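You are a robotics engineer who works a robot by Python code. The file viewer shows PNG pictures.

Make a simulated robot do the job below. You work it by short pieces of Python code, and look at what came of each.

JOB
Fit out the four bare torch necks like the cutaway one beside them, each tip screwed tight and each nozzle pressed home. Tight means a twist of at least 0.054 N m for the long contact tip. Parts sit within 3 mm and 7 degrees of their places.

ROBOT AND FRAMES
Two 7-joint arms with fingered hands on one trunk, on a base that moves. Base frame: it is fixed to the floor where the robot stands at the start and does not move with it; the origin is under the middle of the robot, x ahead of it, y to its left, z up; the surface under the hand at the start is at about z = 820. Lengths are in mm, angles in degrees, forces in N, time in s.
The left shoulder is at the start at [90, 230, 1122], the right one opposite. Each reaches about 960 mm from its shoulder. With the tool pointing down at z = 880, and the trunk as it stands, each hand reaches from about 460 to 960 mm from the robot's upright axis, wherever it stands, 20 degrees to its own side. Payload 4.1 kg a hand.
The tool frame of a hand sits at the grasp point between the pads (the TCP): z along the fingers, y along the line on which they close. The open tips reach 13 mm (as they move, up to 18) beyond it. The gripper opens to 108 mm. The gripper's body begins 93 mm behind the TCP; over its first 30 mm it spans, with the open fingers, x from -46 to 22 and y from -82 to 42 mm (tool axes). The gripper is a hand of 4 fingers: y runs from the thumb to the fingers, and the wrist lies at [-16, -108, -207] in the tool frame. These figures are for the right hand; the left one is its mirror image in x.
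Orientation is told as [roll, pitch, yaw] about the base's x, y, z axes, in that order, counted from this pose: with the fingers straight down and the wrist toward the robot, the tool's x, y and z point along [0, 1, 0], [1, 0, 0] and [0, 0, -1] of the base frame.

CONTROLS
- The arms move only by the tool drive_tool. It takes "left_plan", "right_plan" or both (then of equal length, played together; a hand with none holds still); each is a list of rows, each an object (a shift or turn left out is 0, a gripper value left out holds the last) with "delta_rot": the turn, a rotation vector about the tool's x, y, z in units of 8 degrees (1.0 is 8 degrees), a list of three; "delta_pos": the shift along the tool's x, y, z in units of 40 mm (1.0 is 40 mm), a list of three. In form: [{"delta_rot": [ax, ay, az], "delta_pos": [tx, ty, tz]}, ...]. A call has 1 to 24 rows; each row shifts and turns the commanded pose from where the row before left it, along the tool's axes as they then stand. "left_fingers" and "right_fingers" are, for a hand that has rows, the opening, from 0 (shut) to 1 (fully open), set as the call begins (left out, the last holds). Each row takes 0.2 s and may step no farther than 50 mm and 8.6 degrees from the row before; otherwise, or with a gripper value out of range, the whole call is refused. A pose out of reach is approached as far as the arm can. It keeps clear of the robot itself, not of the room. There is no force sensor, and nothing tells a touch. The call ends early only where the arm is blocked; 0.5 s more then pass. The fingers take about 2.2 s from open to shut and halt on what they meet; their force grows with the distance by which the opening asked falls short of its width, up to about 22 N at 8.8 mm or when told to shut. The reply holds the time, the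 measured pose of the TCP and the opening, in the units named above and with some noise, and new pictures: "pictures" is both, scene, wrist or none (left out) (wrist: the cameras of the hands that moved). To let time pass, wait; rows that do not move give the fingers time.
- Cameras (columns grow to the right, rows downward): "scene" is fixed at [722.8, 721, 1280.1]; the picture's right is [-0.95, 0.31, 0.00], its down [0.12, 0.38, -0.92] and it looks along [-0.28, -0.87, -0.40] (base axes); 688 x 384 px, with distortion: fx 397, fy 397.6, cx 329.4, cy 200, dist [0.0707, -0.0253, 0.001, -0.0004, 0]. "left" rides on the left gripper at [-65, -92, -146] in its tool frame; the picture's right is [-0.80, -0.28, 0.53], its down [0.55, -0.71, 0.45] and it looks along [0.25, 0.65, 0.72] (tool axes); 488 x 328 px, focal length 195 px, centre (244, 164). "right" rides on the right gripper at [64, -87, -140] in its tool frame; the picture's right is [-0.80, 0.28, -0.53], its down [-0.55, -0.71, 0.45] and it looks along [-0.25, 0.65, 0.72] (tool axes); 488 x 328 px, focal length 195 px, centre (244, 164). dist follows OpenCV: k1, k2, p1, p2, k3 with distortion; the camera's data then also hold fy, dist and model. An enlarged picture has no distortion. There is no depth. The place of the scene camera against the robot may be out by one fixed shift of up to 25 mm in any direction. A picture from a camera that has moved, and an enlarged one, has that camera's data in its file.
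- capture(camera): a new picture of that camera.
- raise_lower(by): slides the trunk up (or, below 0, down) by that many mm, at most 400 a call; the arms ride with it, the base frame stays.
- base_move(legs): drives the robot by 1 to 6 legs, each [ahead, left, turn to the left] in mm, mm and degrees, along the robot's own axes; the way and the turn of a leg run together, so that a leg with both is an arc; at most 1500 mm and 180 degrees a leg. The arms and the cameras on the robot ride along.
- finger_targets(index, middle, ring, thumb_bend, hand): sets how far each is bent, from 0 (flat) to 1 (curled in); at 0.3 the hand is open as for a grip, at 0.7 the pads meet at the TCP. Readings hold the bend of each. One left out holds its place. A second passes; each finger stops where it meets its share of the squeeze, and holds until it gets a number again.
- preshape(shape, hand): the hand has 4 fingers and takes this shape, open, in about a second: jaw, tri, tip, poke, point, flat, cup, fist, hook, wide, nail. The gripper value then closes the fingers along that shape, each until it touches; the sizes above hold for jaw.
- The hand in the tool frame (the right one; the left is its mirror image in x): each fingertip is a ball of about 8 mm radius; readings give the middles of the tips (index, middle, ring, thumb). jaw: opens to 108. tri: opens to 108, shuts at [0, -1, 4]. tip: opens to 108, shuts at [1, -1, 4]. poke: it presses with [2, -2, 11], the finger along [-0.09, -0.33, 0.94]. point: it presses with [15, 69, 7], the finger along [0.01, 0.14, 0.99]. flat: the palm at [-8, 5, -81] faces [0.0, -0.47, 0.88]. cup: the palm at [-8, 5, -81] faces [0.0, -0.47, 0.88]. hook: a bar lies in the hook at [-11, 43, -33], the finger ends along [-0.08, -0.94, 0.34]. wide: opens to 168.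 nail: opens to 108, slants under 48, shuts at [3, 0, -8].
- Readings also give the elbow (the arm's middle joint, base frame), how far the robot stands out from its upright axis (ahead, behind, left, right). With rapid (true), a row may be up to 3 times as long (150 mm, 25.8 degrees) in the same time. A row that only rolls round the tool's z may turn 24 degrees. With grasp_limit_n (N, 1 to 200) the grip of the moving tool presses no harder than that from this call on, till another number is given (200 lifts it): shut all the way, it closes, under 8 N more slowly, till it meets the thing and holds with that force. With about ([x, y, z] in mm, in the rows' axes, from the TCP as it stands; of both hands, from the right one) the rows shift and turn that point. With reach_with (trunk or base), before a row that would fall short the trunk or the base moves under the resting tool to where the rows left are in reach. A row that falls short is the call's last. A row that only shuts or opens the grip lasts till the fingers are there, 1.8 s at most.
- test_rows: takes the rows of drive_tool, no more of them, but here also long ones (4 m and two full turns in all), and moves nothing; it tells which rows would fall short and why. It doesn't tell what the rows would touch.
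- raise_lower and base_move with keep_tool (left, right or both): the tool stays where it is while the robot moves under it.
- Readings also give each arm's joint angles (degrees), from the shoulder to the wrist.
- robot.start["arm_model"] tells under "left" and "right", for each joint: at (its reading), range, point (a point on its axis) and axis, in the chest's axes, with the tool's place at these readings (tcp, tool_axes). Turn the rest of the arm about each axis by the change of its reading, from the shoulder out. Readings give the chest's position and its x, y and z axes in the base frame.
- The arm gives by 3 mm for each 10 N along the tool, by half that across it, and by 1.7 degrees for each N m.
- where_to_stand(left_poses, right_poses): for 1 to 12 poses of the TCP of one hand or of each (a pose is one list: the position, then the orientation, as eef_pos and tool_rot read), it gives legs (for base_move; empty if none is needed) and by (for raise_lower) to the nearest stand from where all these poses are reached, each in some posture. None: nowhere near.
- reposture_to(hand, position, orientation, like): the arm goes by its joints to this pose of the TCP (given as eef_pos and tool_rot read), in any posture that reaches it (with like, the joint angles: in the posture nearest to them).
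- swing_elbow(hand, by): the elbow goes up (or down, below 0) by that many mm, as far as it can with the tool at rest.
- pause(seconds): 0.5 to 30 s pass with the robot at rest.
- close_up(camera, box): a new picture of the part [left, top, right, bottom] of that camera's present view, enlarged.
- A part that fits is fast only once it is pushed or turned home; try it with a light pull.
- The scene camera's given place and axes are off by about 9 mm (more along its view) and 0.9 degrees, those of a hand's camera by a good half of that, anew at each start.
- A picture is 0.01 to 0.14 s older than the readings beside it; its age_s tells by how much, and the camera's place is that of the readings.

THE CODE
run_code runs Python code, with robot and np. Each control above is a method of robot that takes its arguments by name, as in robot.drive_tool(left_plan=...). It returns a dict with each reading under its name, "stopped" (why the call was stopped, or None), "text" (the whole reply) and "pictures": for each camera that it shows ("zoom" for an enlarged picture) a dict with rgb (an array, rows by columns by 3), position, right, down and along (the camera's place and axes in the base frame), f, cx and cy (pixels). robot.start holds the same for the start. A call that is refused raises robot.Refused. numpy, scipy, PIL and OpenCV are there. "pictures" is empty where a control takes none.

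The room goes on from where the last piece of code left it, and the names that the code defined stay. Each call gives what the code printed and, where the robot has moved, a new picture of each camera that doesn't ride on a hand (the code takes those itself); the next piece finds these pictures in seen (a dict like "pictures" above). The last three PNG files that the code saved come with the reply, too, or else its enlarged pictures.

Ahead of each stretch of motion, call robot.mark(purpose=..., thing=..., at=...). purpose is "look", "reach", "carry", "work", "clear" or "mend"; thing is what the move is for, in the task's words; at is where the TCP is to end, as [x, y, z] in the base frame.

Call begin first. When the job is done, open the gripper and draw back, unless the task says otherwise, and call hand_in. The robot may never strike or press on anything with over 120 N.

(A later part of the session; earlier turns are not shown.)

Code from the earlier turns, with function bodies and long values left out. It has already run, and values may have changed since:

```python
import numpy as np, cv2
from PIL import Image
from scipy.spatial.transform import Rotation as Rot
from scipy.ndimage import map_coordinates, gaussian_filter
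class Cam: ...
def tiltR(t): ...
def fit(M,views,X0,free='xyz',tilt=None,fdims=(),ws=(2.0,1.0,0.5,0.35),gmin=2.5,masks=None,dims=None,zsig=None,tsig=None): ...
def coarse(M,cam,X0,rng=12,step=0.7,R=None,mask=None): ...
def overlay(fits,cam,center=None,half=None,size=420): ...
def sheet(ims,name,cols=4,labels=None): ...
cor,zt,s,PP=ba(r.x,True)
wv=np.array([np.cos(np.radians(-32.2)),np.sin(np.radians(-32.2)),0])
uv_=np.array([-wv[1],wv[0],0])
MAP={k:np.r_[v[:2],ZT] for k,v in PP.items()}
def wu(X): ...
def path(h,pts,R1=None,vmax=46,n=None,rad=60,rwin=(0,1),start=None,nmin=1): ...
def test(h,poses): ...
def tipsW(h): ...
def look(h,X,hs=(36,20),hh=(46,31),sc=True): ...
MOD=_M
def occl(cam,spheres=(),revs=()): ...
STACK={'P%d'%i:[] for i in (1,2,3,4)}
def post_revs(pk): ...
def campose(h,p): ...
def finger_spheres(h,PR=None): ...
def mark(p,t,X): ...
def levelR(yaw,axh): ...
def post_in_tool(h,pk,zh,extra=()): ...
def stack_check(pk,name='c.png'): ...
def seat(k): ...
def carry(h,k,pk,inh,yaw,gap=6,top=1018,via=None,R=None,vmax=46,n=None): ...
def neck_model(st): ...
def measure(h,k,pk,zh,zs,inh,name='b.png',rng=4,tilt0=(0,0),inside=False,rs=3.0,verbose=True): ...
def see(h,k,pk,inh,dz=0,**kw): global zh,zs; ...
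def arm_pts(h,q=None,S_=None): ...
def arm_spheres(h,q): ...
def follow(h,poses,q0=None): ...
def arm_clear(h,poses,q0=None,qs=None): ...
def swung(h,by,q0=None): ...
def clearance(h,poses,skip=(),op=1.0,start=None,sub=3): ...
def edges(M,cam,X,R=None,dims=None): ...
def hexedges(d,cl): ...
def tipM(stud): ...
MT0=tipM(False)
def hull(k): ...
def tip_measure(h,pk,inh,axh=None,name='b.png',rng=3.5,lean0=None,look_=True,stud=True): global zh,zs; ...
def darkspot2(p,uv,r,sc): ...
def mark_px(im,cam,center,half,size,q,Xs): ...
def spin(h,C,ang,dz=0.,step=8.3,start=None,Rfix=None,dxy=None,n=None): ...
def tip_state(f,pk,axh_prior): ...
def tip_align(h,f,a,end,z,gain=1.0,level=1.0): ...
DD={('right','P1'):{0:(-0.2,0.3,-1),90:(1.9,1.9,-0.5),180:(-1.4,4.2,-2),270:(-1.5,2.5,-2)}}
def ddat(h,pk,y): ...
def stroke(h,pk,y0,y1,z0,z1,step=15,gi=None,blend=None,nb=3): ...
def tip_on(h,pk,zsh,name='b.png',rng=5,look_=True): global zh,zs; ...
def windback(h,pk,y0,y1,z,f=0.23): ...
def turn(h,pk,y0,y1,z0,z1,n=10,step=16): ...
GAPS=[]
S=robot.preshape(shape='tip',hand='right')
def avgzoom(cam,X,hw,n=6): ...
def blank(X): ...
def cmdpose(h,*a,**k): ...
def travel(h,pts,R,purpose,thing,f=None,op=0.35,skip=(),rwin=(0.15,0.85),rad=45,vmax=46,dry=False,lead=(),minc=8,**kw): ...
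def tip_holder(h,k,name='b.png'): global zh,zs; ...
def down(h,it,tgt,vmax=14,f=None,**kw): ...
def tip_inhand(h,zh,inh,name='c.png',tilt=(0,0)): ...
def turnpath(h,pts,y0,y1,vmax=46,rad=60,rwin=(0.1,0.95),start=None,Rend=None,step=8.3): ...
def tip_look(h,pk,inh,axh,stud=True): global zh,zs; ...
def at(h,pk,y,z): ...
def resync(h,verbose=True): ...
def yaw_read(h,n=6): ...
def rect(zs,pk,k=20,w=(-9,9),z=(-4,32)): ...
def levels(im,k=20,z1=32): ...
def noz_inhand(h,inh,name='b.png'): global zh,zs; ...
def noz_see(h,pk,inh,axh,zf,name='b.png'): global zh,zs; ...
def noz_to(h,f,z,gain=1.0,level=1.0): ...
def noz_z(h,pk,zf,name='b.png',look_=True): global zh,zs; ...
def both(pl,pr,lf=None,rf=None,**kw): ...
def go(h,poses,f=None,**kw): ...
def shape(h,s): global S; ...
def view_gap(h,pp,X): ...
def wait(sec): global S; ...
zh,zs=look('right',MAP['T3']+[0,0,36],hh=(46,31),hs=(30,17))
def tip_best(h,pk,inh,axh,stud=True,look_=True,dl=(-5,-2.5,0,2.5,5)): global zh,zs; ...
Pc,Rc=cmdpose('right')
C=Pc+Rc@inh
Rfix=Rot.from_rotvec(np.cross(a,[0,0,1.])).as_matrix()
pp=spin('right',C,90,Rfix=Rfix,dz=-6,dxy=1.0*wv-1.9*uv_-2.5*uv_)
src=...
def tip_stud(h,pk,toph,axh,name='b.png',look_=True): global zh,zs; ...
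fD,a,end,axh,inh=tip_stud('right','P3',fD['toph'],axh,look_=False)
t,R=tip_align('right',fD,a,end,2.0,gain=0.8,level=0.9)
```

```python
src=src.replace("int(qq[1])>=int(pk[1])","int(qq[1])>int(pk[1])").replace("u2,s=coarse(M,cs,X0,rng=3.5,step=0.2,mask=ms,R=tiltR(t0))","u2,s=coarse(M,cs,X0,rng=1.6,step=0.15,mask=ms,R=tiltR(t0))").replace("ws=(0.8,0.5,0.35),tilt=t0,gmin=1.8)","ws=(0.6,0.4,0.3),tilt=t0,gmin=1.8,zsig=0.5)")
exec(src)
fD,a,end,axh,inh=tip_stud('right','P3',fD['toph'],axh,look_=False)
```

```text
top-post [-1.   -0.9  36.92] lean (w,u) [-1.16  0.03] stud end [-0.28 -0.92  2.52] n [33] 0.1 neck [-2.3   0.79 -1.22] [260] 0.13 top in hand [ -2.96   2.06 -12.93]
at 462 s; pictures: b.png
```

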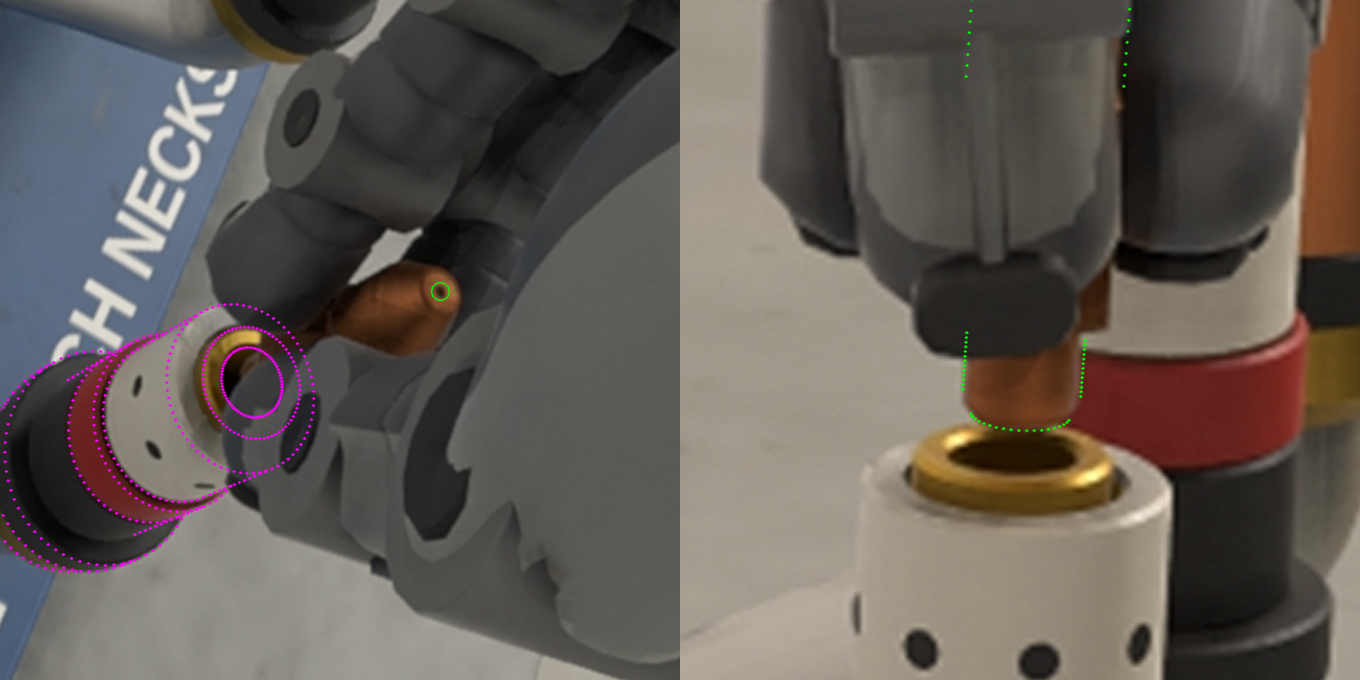

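```python
st=cmdpose('right');t1=st[0]+0.2*wv+0.55*uv_+[0,0,-1.2];t2=t1+[0,0,-3.8]
go('right',[(t1,st[1]),((t1+t2)/2,st[1]),(t2,st[1])])
def tip_top(h,pk,toph,name='b.png',zn=-1.5):
    """top of the held tip against the neck from the hand camera alone, and a side view"""
    global zh,zs
    zh,zs=look(h,MAP[pk]+[0,0,12],hh=(58,39),hs=(26,15))
    P,R=campose(h,zh);ch=Cam(zh,cor[h]);cs=Cam(zs,cor['scene']);sp=finger_spheres(h,(P,R))
    T0=P+R@toph;sc=ch.scale(T0);q=darkspot2(zh,ch.proj(T0),3.5*sc,sc)
    NM=neck_model([k for k in STACK[pk] if k!='T']+['T']);mn=occl(ch,sp,[(hull('T'),T0-[0,0,28],np.eye(3))])
    uv,s=coarse(NM,ch,MAP[pk],rng=5,step=0.3,mask=mn)
    fn=fit(NM,[ch],ch.onz(*uv,MAP[pk][2]+zn),free='xy',ws=(1.0,0.6,0.4,0.3),masks=[mn],gmin=1.8);fn['col']=(255,0,255)
    T=ch.onz(*q,fn['X'][2]+33.7)
    print(' top-post if on the thread',wu(T-fn['X']),'top in hand',R.T@(T-P))
    sheet([mark_px(overlay([fn],ch,center=(T+fn['X'])/2,half=40,size=680),ch,(T+fn['X'])/2,40,680,q,fn['X']),overlay([dict(X=MAP[pk]+0.13*wv+[0,0,5.7],M=MT0,dims=MT0['dims'],tilt=(0,0))],cs,center=MAP[pk]+[0,0,8],half=22,size=680)],name)
    return R.T@(T-P)
toph=tip_top('right','P3',fD['toph'])
```

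```text
right t=463.1 wu=[307.08  67.28 991.6 ] rot=[-1.3, 1.0, -89.9] width=2.6 tips=[[10.0, 5.4, 4.5], [-10.1, 8.2, 4.4], [-26.4, -4.3, -69.6], [0.5, -9.2, 2.8]] q=[88, 9, -101, 75, -91, 98, -8]  err [-0.22 -0.14  1.83]
 top-post if on the thread [ 0.04  0.16 33.7 ] top in hand [ -2.59   1.49 -13.49]
at 463 s; pictures: scene, b.png
```

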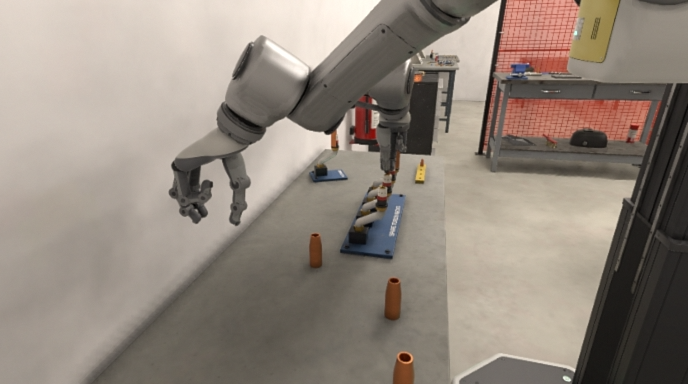

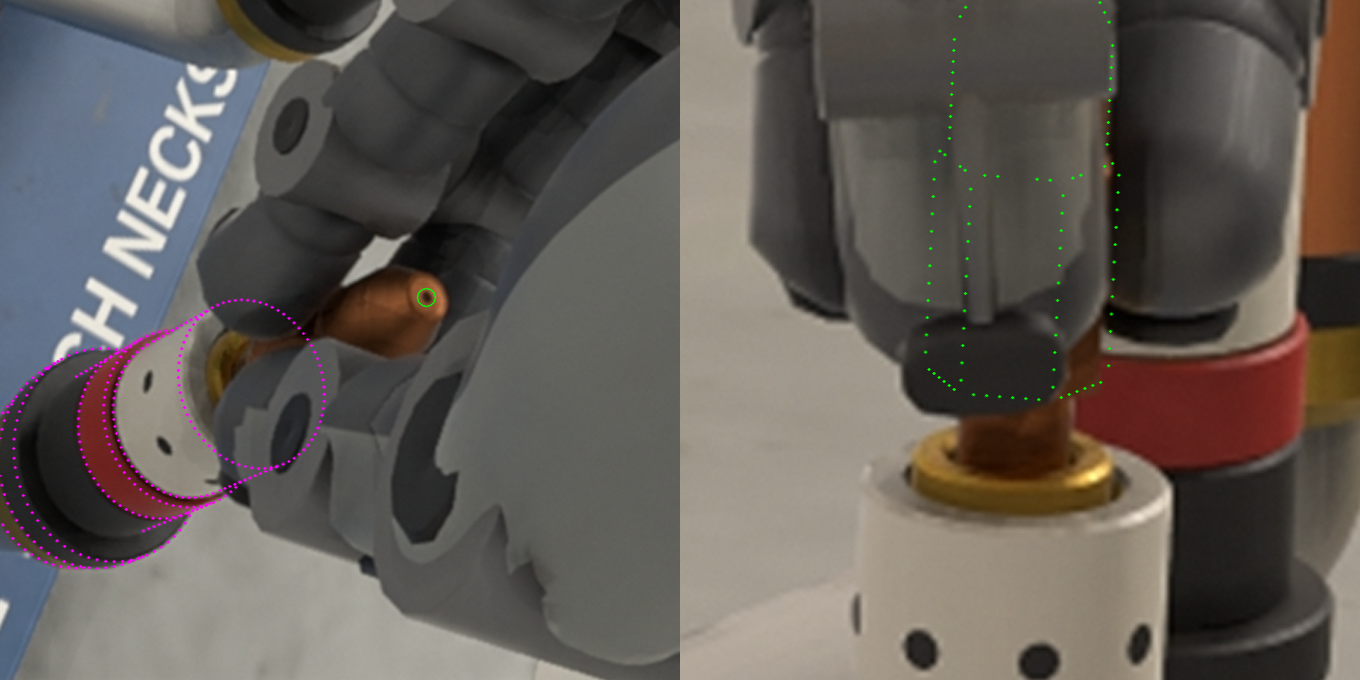

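```python
Pc,Rc=cmdpose('right');sh=toph+Rc.T@np.array([0,0,-28.]);print(sh,wu(Pc+Rc@sh-MAP['P3']-[0,0,5.7]))
DD[('right','P3')]={-45:(0.5,0,-0.6),0:(0,0.3,-0.6),90:(0.9,1.0,-0.3),180:(-0.8,3.0,-1.8),270:(-1.8,0.9,-2.2)}
GI=np.array([-1.8,2.2,14.5])
p1=at('right','P3',264,5.5);print(wu(p1[0]-Pc))
pp=[p1]+stroke('right','P3',264,-45,5.5,4.5,step=16)
tx=test('right',pp);print(len(pp),tx[:200],clearance('right',pp,op=0.1,start=(Pc,Rc),skip=('P3','P3n'))[:3])
if tx.startswith('every'):
    mark('work','screw the contact tip into the third neck',pp[-1][0])
    go('right',pp)
    g=tip_on('right','P3',4.6)
```

```text
[-2.06  2.04 14.5 ] [-0.33  0.58 -2.25]
[-1.72  0.7  -0.13]
22 every row is in reach
right fingertips at the last pose, as now bent (base frame): [[306.0, -108.0, 986.0], [287.0, -116.0, 986.0], [267.0, -107.0, 1059.0], [294.0, -96.0, 987.0]] [('P2', (28.8, 41)), ('P4', (44.9, 15)), ('arm:P1', (45.4, 0))]
right t=468.4 wu=[306.19  67.19 990.3 ] rot=[-0.2, 0.2, -45.5] width=1.3 tips=[[9.1, 5.2, 4.2], [-10.3, 6.8, 3.8], [-26.9, -5.0, -69.9], [1.7, -11.3, 3.2]] q=[86, 15, -107, 116, 62, -98, 169]  err [ 0.68 -0.71  0.09]
 shoulder over neck 3.95 shoulder in tool [-1.88  0.49 15.4 ] dd [-0.77  1.16 -0.95] neck rms 0.14 [232] res [0.07 0.12]
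at 468 s; pictures: scene, b.png
```

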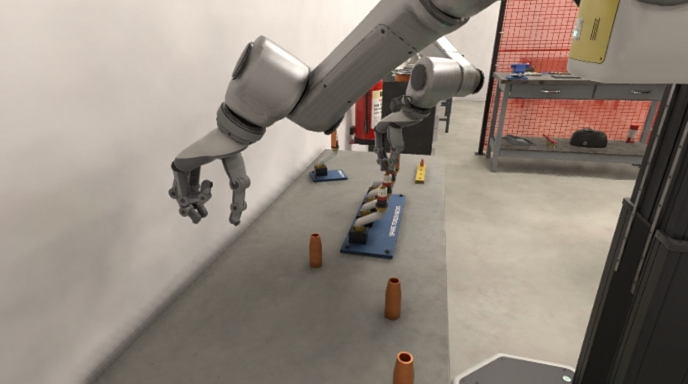

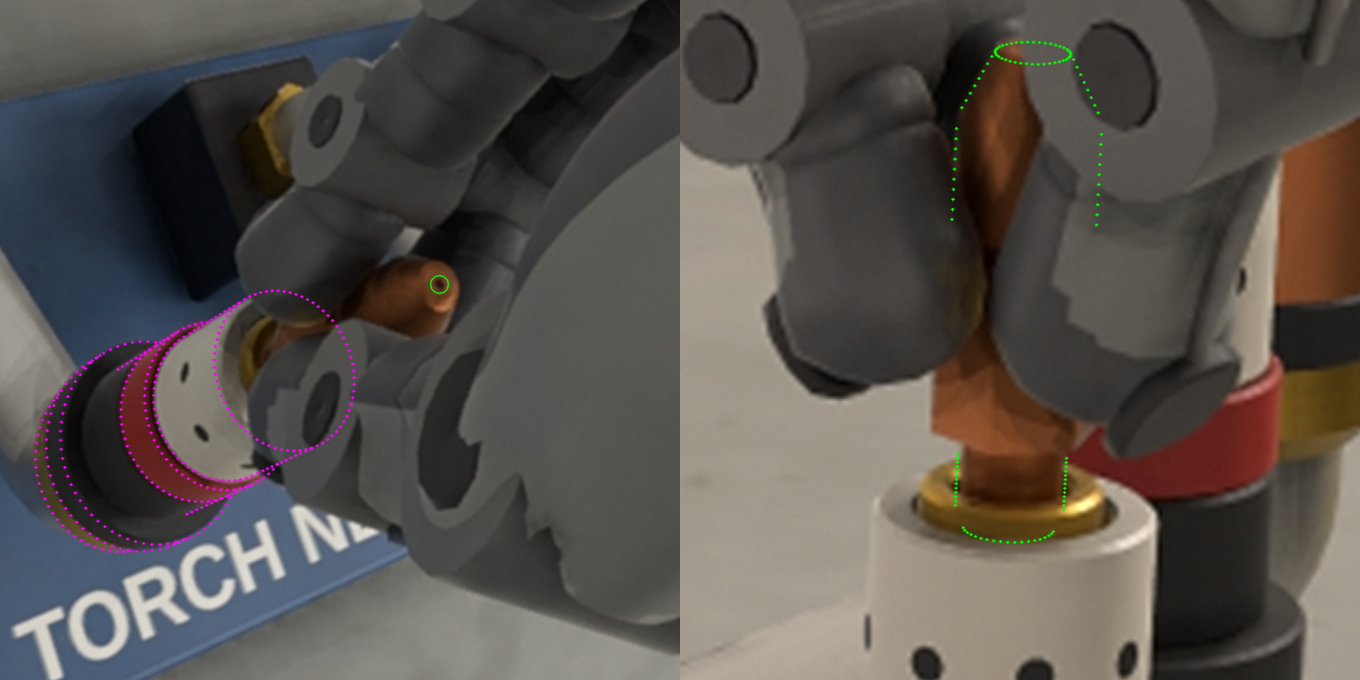

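```python
DD[('right','P3')][-45]=(-0.2,0.6,-0.8)
GI=np.array([-0.8,2.0,14.6]);resync('right')
st=cmdpose('right');print(test('right',[st]+stroke('right','P3',-45,285,4.5,4.5,step=22,blend=st))[:120])
windback('right','P3',-45,285,4.5)
g=tip_on('right','P3',4.5)
```

```text
true command - mine [ 0.14 -0.21 -0.16] [0.13 0.03 0.01]
every row is in reach
right fingertips at the last pose, as now bent (base frame): [[301.0, -112.0, 985.0], [282.0, -108
right t=473.6 wu=[303.49  66.79 987.5 ] rot=[-0.2, -0.4, -75.1] width=24.2 tips=[[8.3, 20.2, 3.0], [-9.1, 19.5, 4.6], [-27.4, -7.5, -59.6], [-1.3, -21.2, 3.7]] q=[102, 4, -118, 81, -82, 81, -14]  err [-0.26 -1.32 -1.21]
 shoulder over neck 3.25 shoulder in tool [ 1.04  1.11 11.06] dd [-0.25  2.23  2.59] neck rms 0.17 [229] res [0.02 0.04]
at 474 s; pictures: scene, b.png
```

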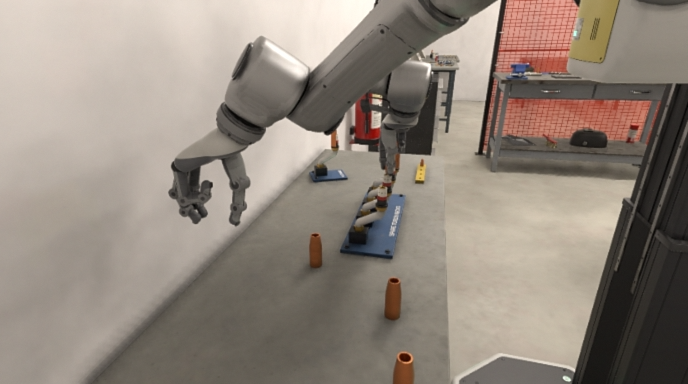

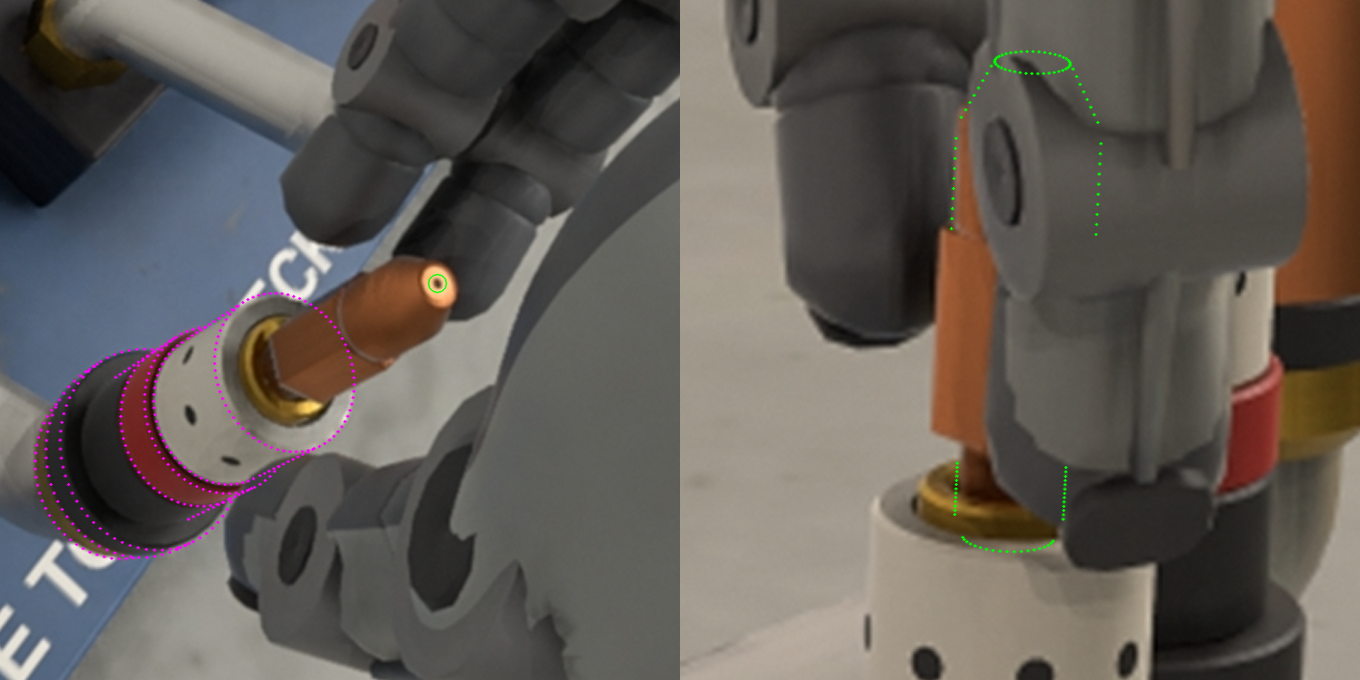

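```python
DD[('right','P3')].update({270:(-0.6,1.8,0.4),180:(-0.8,3.0,-0.8)})
def turn(h,pk,y0,y1,z0,z1,n=10,step=16):
    p0=at(h,pk,y0,z0);st=cmdpose(h)
    lead=[p0,p0] if np.linalg.norm(p0[0]-st[0])>1.5 else [st]
    pp=lead+stroke(h,pk,y0,y1,z0,z1,step=step,blend=lead[-1])
    while len(pp)>24: step+=0.5;pp=lead+stroke(h,pk,y0,y1,z0,z1,step=step,blend=lead[-1])
    mark('work','screw the contact tip into the neck',pp[-1][0]);go(h,pp,f=0,grasp_limit_n=n)
turn('right','P3',285,-40,4.5,3.4,n=8,step=16.5)
g=tip_on('right','P3',3.4)
```

```text
right t=478.9 wu=[303.88  65.98 989.4 ] rot=[-0.1, 0.1, -40.0] width=0.4 tips=[[10.0, 5.6, 4.5], [-9.5, 8.1, 2.9], [-27.5, -4.2, -70.7], [1.6, -8.1, 3.1]] q=[86, 16, -108, 117, 58, -97, 166]  err [-0.22 -1.57  0.36]
 shoulder over neck 3.26 shoulder in tool [-1.18  3.01 15.37] dd [ 0.36 -0.37 -1.41] neck rms 0.14 [221] res [0.02 0.03]
at 479 s; pictures: scene, b.png
```

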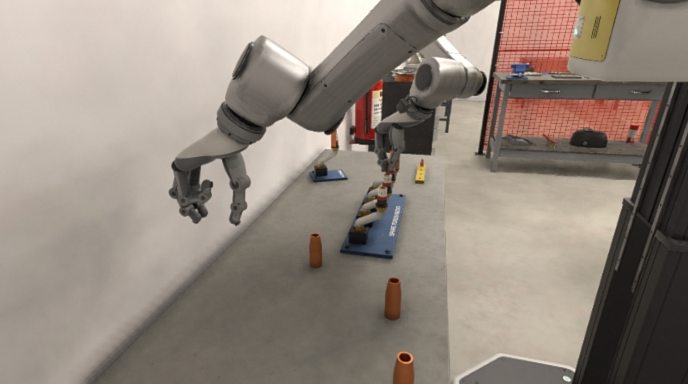

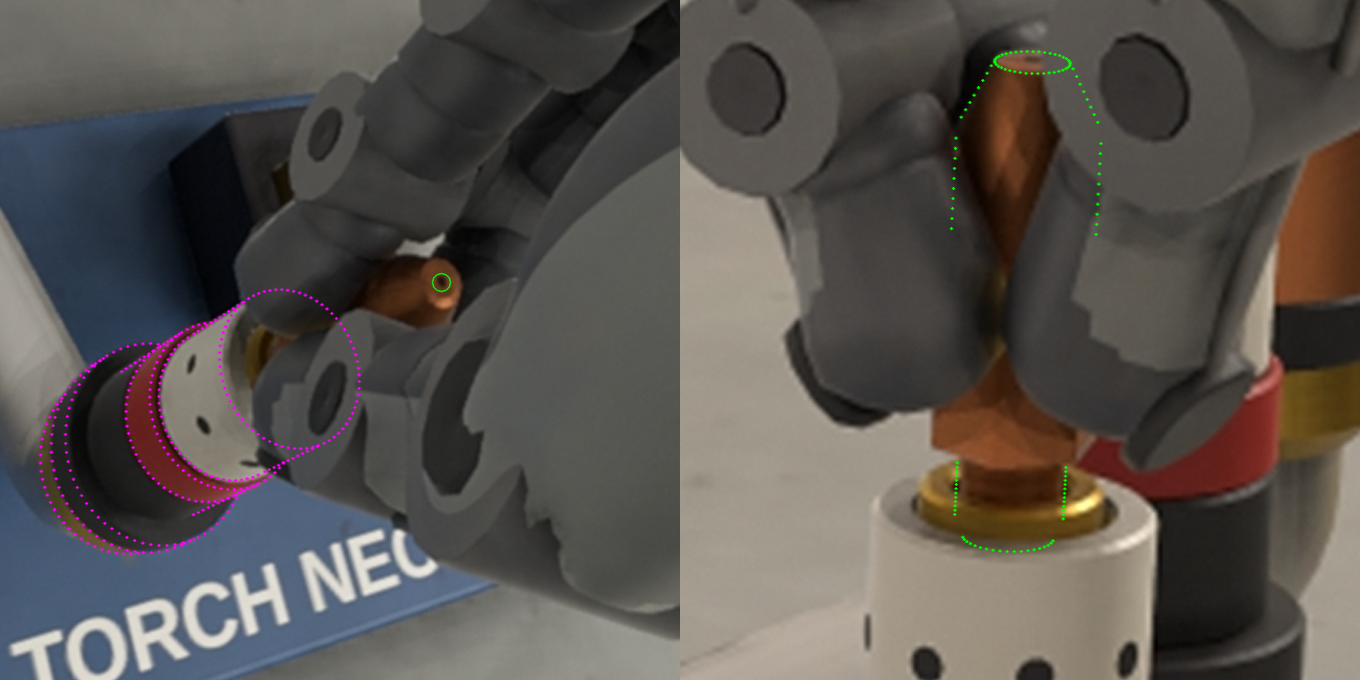

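```python
GI=np.array([-0.5,1.8,14.8])
windback('right','P3',-40,285,3.4)
turn('right','P3',285,-40,3.4,2.35,n=8,step=16.5)
g=tip_on('right','P3',2.35,name='a.png')
if abs(g['sh'][0])<3.5 and g['z']<3.1 and not S['stopped']:
    resync('right')
    windback('right','P3',-40,285,2.35)
    turn('right','P3',285,-40,2.35,1.3,n=8,step=16.5)
    g=tip_on('right','P3',1.3)
```

```text
right t=484.1 wu=[304.31  69.8  990.7 ] rot=[0.0, -0.3, -75.0] width=26.0 tips=[[9.5, 19.9, 4.1], [-8.9, 21.6, 4.3], [-26.7, -7.9, -60.3], [-0.8, -21.1, 3.5]] q=[103, 4, -119, 81, -81, 80, -14]  err [-0.4   1.05  0.29]
right t=490.6 wu=[303.67  67.62 987.5 ] rot=[-0.3, -0.1, -39.7] width=1.9 tips=[[8.8, 5.5, 3.6], [-9.8, 9.1, 3.1], [-27.0, -4.7, -71.1], [1.1, -8.5, 3.1]] q=[85, 16, -107, 117, 57, -98, 165]  err [-0.39  0.43 -0.69]
 shoulder over neck 1.87 shoulder in tool [-1.15  2.71 14.95] dd [ 0.1  -0.51 -0.44] neck rms 0.16 [216] res [0.05 0.09]
 true command - mine [ 0.31 -0.34 -0.2 ] [-0.06  0.08 -0.02]
right t=495.8 wu=[304.92  68.64 988.9 ] rot=[0.0, -0.3, -74.9] width=24.7 tips=[[9.3, 18.9, 3.7], [-9.8, 20.0, 3.8], [-27.2, -8.8, -60.1], [-1.3, -21.5, 2.7]] q=[104, 4, -119, 81, -80, 80, -14]  err [ 0.21 -0.1  -0.46]
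right t=502.1 wu=[303.01  66.61 986.7 ] rot=[-0.1, 0.2, -40.3] width=2.6 tips=[[10.1, 8.2, 4.1], [-10.3, 9.5, 4.0], [-26.6, -3.9, -71.1], [0.2, -9.0, 2.8]] q=[86, 16, -108, 117, 58, -98, 166]  err [-1.05 -0.57 -0.44]
 shoulder over neck 1.06 shoulder in tool [-0.96  3.05 14.87] dd [ 0.49 -0.59 -0.6 ] neck rms 0.15 [218] res [0.02 0.04]
at 502 s; pictures: scene, a.png, b.png
```

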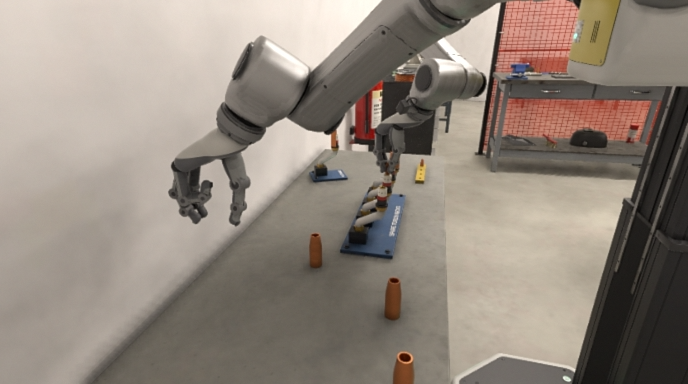

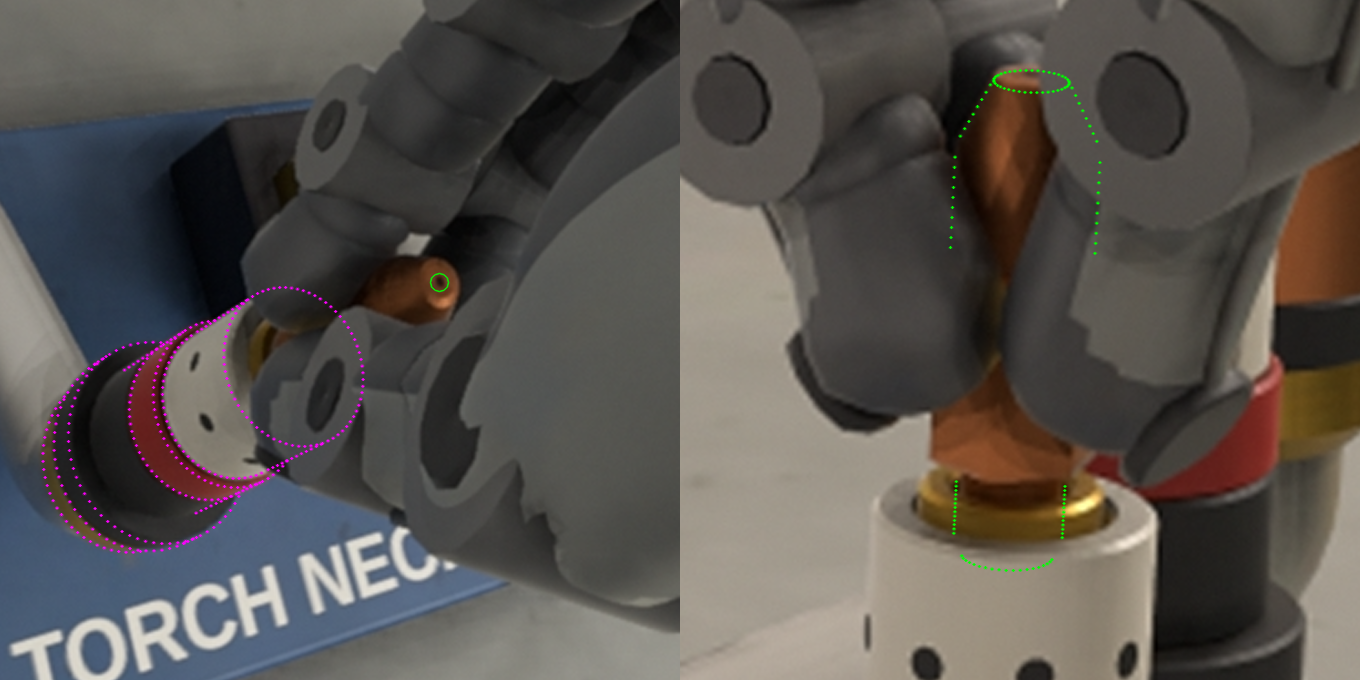

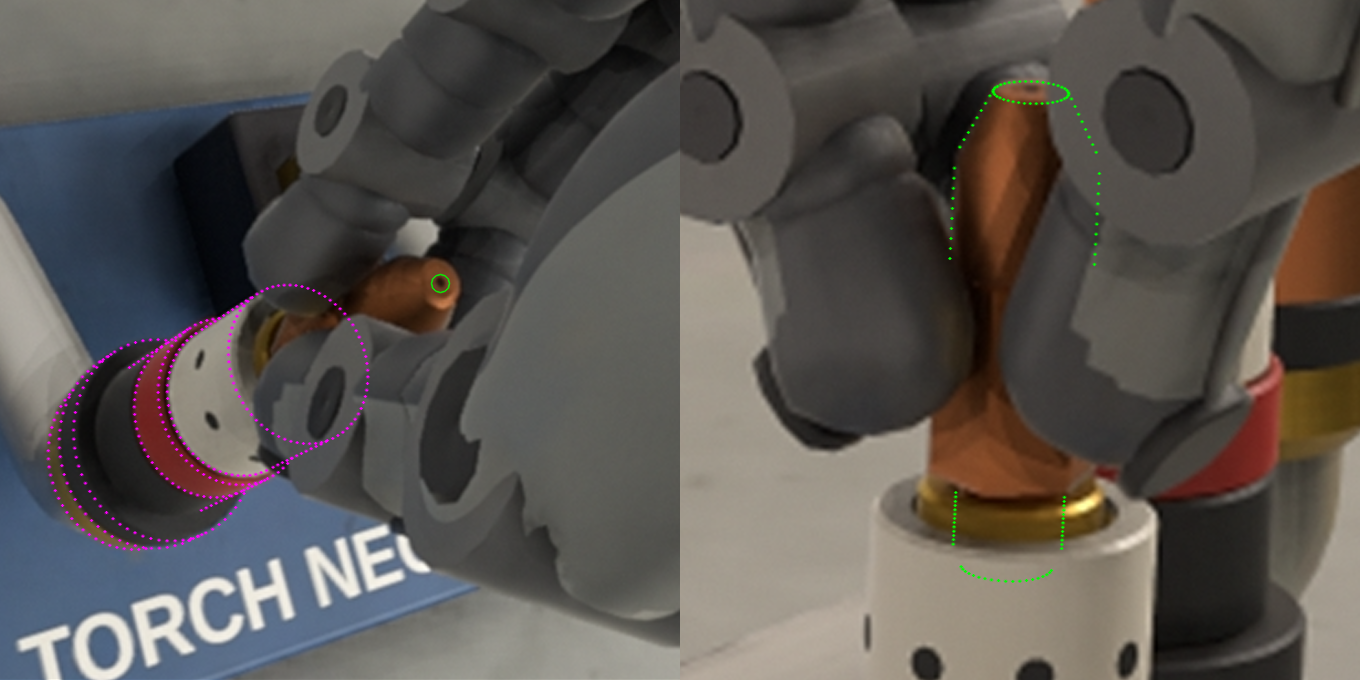

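```python
shape('right','tip');resync('right')
g=tip_on('right','P3',1.3);GAPS.append(g)
def hexang(im,k=20):
    """angle of the hex corner nearest the line of sight, from a rectified side view; and the yaw of a flat's normal"""
    g=gaussian_filter(im.astype(float)[int((32-9)*k):int((32-2)*k)].mean(0),(1.5,0));d=np.linalg.norm(np.gradient(g,axis=0),axis=1)
    x=np.arange(len(d))/k-9;best=max((sum(np.interp(x0+6*np.sin(np.radians(a+60*j)),x,d) for j in (-1,0,1) if abs(a+60*j)<62),a) for a in np.arange(-30,30,0.5) for x0 in (-0.2,-0.1,0))
    return best[1]
im=rect(g['zs'],'P3');print(levels(im),hexang(im),[hexang(rect(q['zs'],'P2')) for q in GAPS[-3:-1]])
Image.fromarray(im).save('a.png')
```

```text
right t=502.9 wu=[304.08  67.17 986.2 ] rot=[-0.1, 0.0, -40.0] width=102.4 tips=[[1.9, 57.6, 3.7], [-10.2, -4.8, -48.1], [-26.4, -7.1, -61.4], [-7.0, -58.2, 2.7]] q=[86, 16, -108, 117, 58, -98, 166] 
 true command - mine [-0.19 -0.04 -0.33] [-0.02 -0.03 -0.02]
 shoulder over neck 0.30 shoulder in tool [-0.38  1.15 12.76] dd [-0.79  1.03  1.93] neck rms 0.17 [270] res [0.12 0.21]
[np.float64(30.11), np.float64(15.0), np.float64(-1.27)] -20.0 [np.float64(-1.5), np.float64(-10.0)]
at 503 s; pictures: scene, b.png, a.png
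```

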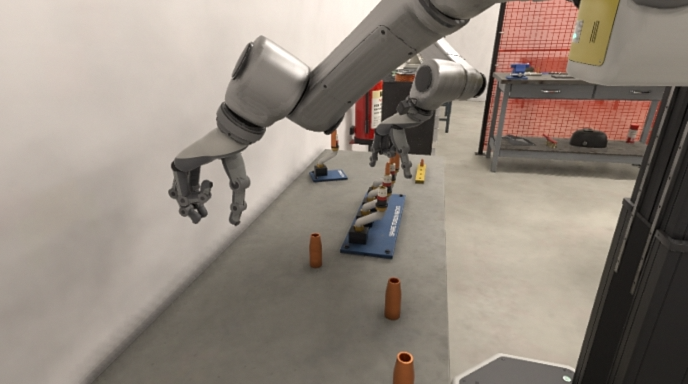

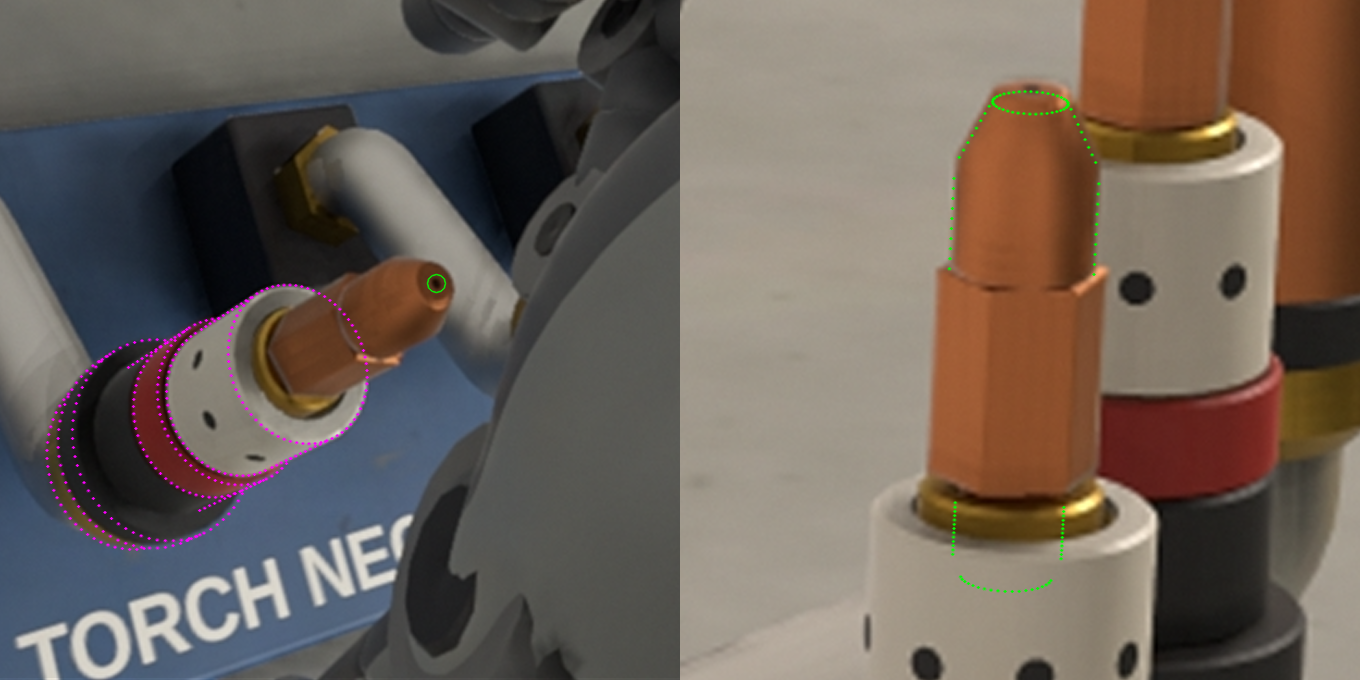

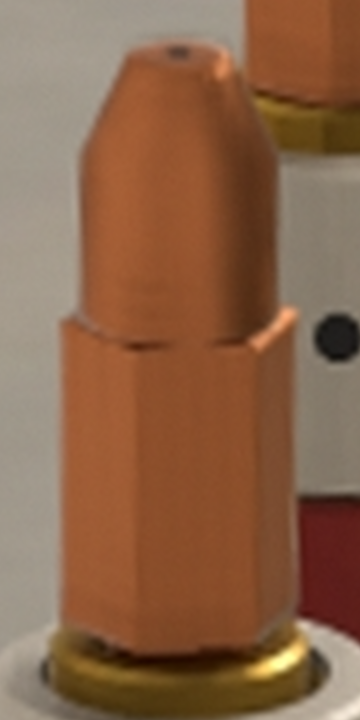

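```python
GI=np.array([0.3,-1.2,14.2]);DD[('right','P3')].update({-45:(0.1,0,-0.4)})
windback('right','P3',-40,285,1.3,f=0.22)
g=tip_on('right','P3',1.3)
```

```text
right t=508.6 wu=[304.1  66.  988.4] rot=[-0.4, 0.0, -74.8] width=26.7 tips=[[0.6, 18.0, 3.5], [-8.8, -4.1, -51.2], [-27.5, -7.0, -59.8], [-1.0, -21.2, 2.6]] q=[103, 4, -119, 82, -81, 79, -14]  err [-0.61  0.36  0.69]
 shoulder over neck 0.61 shoulder in tool [ 0.57  0.23 15.02] dd [0.03 0.49 0.27] neck rms 0.15 [231] res [0.05 0.09]
at 509 s; pictures: scene, b.png
```

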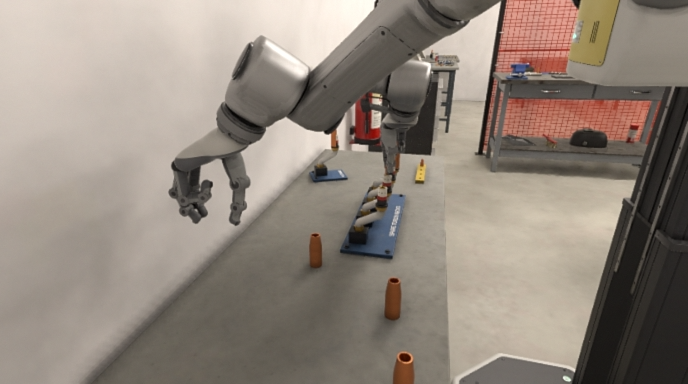

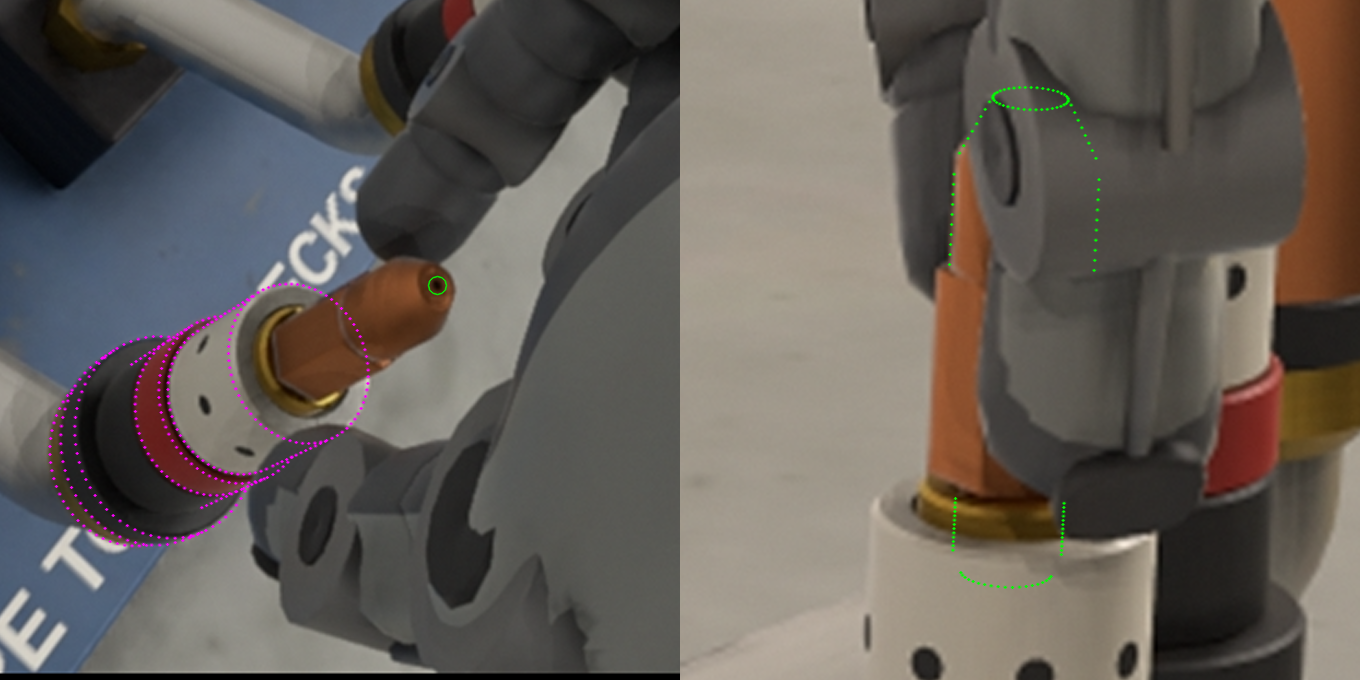

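```python
turn('right','P3',285,50,1.3,0.6,n=14,step=15)
g1=tip_on('right','P3',0.6,name='a.png')
if abs(g1['sh'][0])<3.5:
    st=cmdpose('right');pp=stroke('right','P3',50,-10,0.6,0.5,step=8,blend=st)
    mark('work','twist the third contact tip tight',pp[-1][0]);go('right',pp,f=0,grasp_limit_n=200)
    g2=tip_on('right','P3',0.6)
    ims=[rect(q['zs'],'P3') for q in (g,g1,g2)];ims[0]=rect(GAPS[-1]['zs'],'P3');print([(levels(i),hexang(i)) for i in ims])
    Image.fromarray(np.hstack(ims)).save('c.png')
```

```text
right t=513.9 wu=[308.71  63.94 985.9 ] rot=[0.2, 0.3, 50.2] width=8.2 tips=[[1.5, 9.7, 2.6], [-8.7, -1.9, -63.1], [-27.1, -5.0, -70.6], [0.7, -10.4, 2.5]] q=[101, 29, -138, 117, -8, -34, 130]  err [ 1.91 -2.56 -0.28]
 shoulder over neck 1.34 shoulder in tool [ 0.88 -0.92 15.96] dd [ 0.24  1.28 -2.94] neck rms 0.16 [261] res [0.1  0.17]
right t=516.1 wu=[306.22  58.7  987.1 ] rot=[-0.3, 0.1, -9.6] width=7.4 tips=[[1.6, 8.7, 3.5], [-8.7, -1.9, -63.1], [-27.1, -5.0, -70.6], [0.8, -9.3, 3.2]] q=[90, 22, -118, 125, 38, -83, 147]  err [-0.23 -6.1   1.14]
 shoulder over neck 0.06 shoulder in tool [ 5.67 -1.75 14.11] dd [ 0.42  5.62 -0.02] neck rms 0.15 [230] res [0.17 0.3 ]
[([np.float64(30.11), np.float64(15.0), np.float64(-1.27)], np.float64(-20.0)), ([np.float64(28.4), np.float64(14.02), np.float64(-1.66)], np.float64(19.5)), ([np.float64(28.31), np.float64(14.0), np.float64(-1.67)], np.float64(1.0))]
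at 516 s; pictures: scene, a.png, b.png, c.png
```

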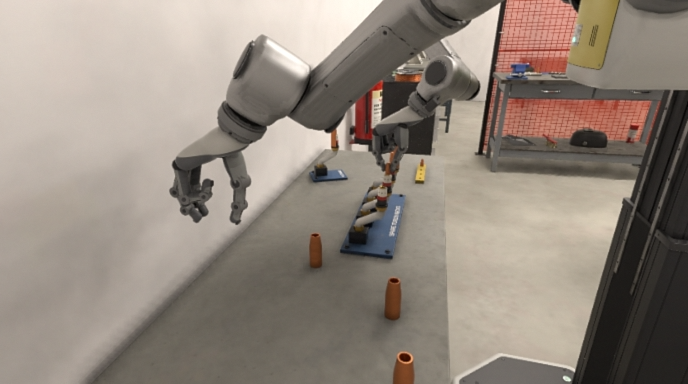

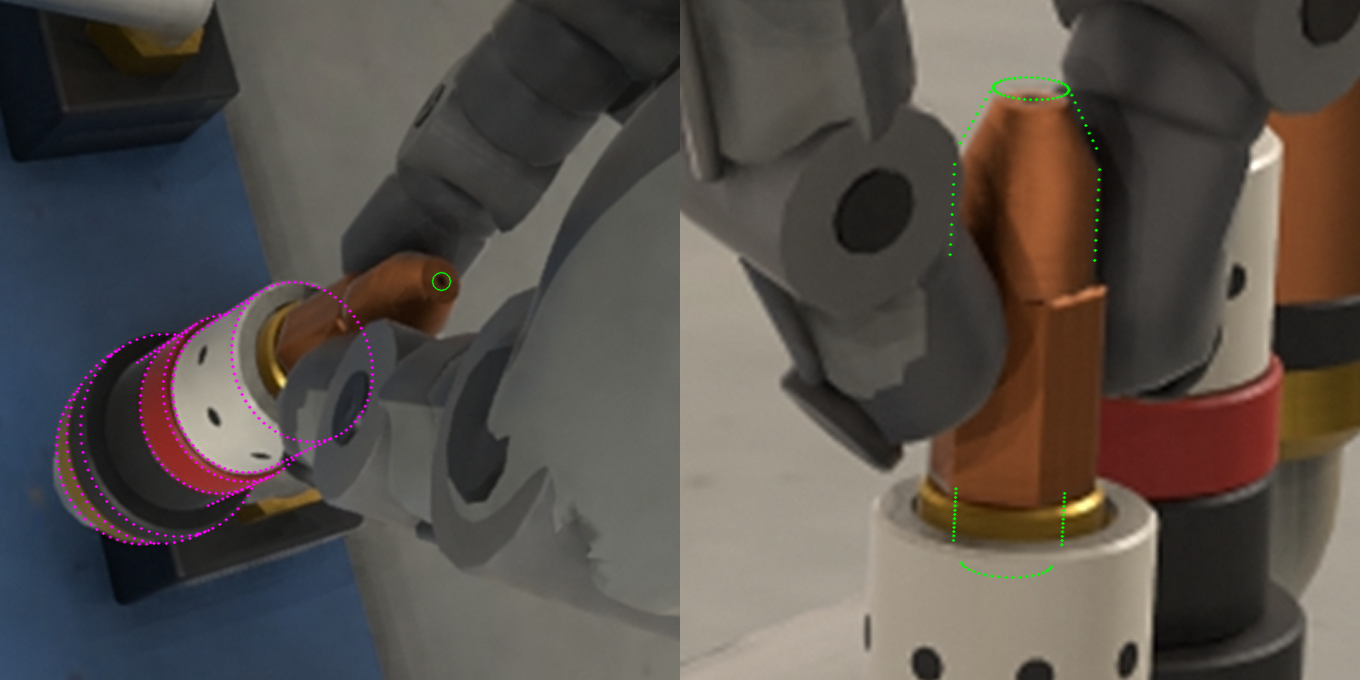

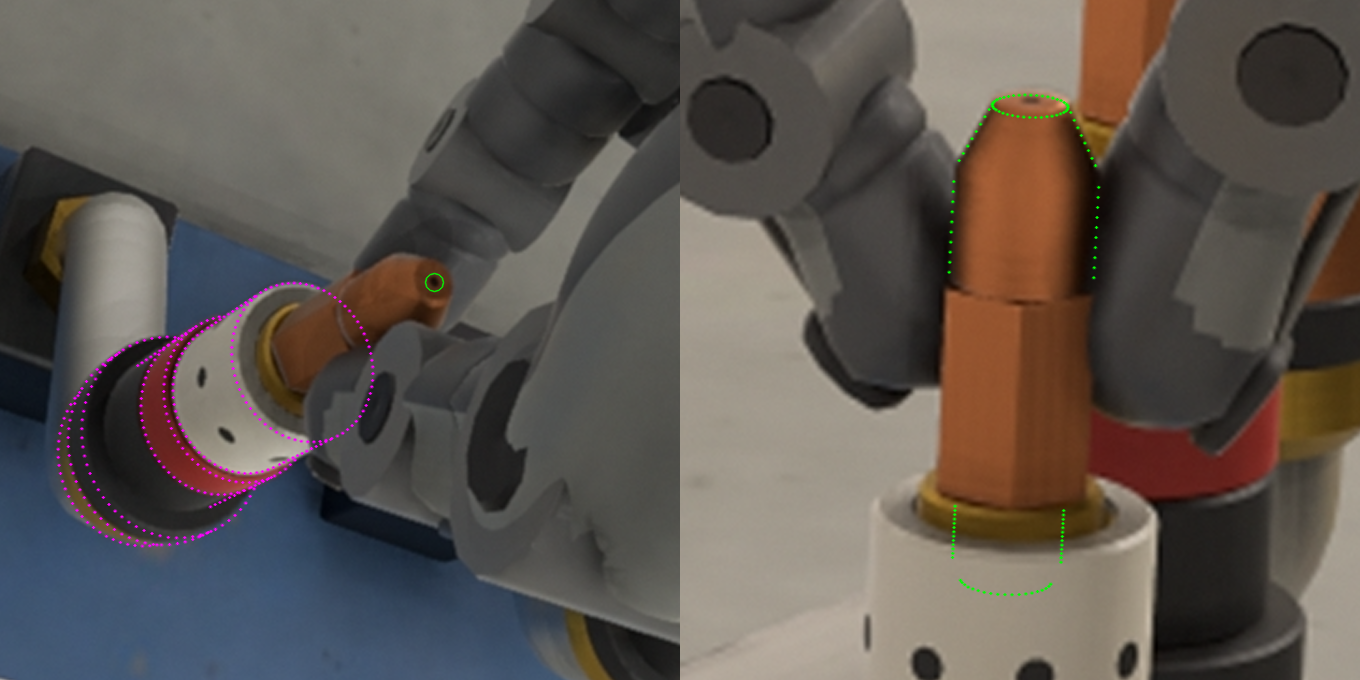

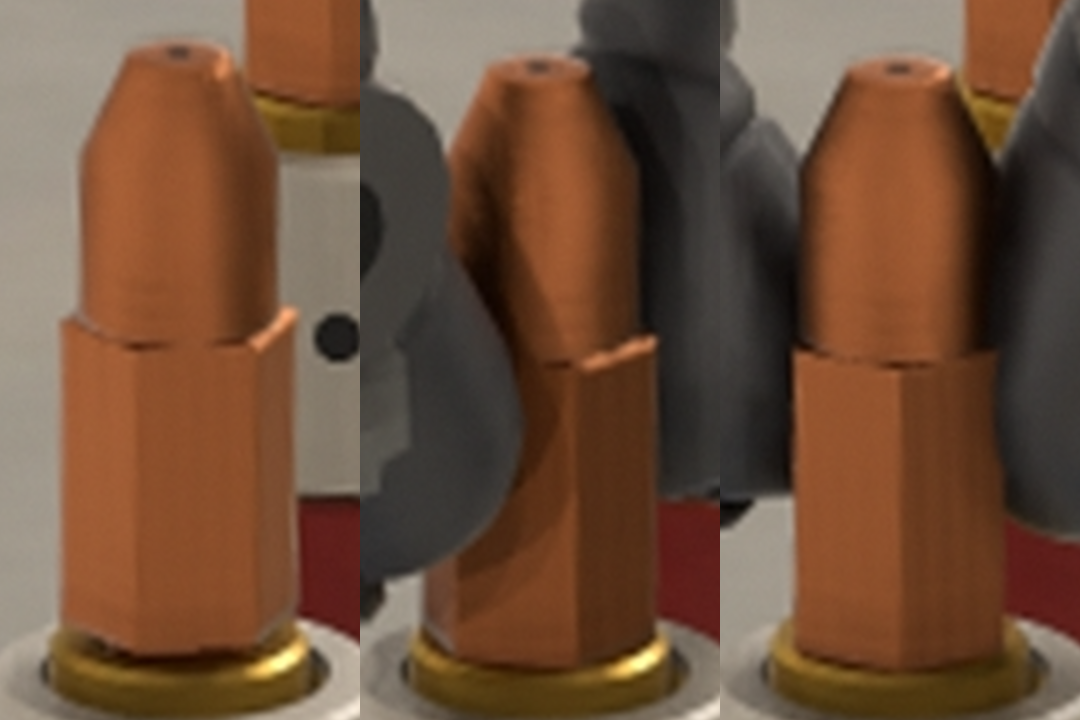

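```python
resync('right')
DD[('right','P3')].update({0:(0.2,0.3,-0.6),60:(0.4,0.8,-1.0)})
windback('right','P3',-10,66,0.6,f=0.22)
g1=tip_on('right','P3',0.6,name='a.png')
if abs(g1['sh'][0]-0.3)>0.8:
    d=DD[('right','P3')][60];DD[('right','P3')][60]=DD[('right','P3')][66]=(g1['dd'][0],g1['dd'][1],d[2]);print('moved')
turn('right','P3',66,24,0.6,0.5,n=200,step=8)
g2=tip_on('right','P3',0.6)
ims=[rect(q['zs'],'P3') for q in (g1,g2)];print([(levels(i),hexang(i)) for i in ims])
Image.fromarray(np.hstack(ims)).save('c.png')
```

```text
true command - mine [-0.11  0.08  0.7 ] [ 0.04 -0.03  0.17]
right t=518.6 wu=[306.04  67.81 985.6 ] rot=[-0.2, 0.1, 66.1] width=27.3 tips=[[-0.1, 19.0, 4.1], [-9.7, -4.9, -50.9], [-26.9, -7.9, -59.6], [-0.7, -21.6, 3.2]] q=[93, 35, -129, 115, -3, -23, 103]  err [-0.52  0.92 -0.15]
 shoulder over neck 2.02 shoulder in tool [-3.09 -1.38 16.42] dd [ 3.52 -0.7  -4.51] neck rms 0.18 [233] res [-0.03 -0.05]
moved
right t=520.9 wu=[308.81  64.71 986.5 ] rot=[0.0, -0.1, 24.2] width=6.3 tips=[[2.0, 7.2, 4.0], [-9.5, -4.2, -61.2], [-26.5, -5.6, -70.1], [0.4, -13.2, 2.1]] q=[93, 29, -126, 124, 16, -60, 127]  err [ 0.77 -0.48  0.75]
 shoulder over neck 1.82 shoulder in tool [-0.44 -2.33 16.61] dd [ 0.79 -1.23 -4.48] neck rms 0.16 [228] res [0.1  0.19]
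[([np.float64(29.38), np.float64(13.16), np.float64(-1.69)], np.float64(-22.5)), ([np.float64(29.36), np.float64(13.97), np.float64(-1.69)], np.float64(-1.0))]
at 521 s; pictures: scene, a.png, b.png, c.png
```

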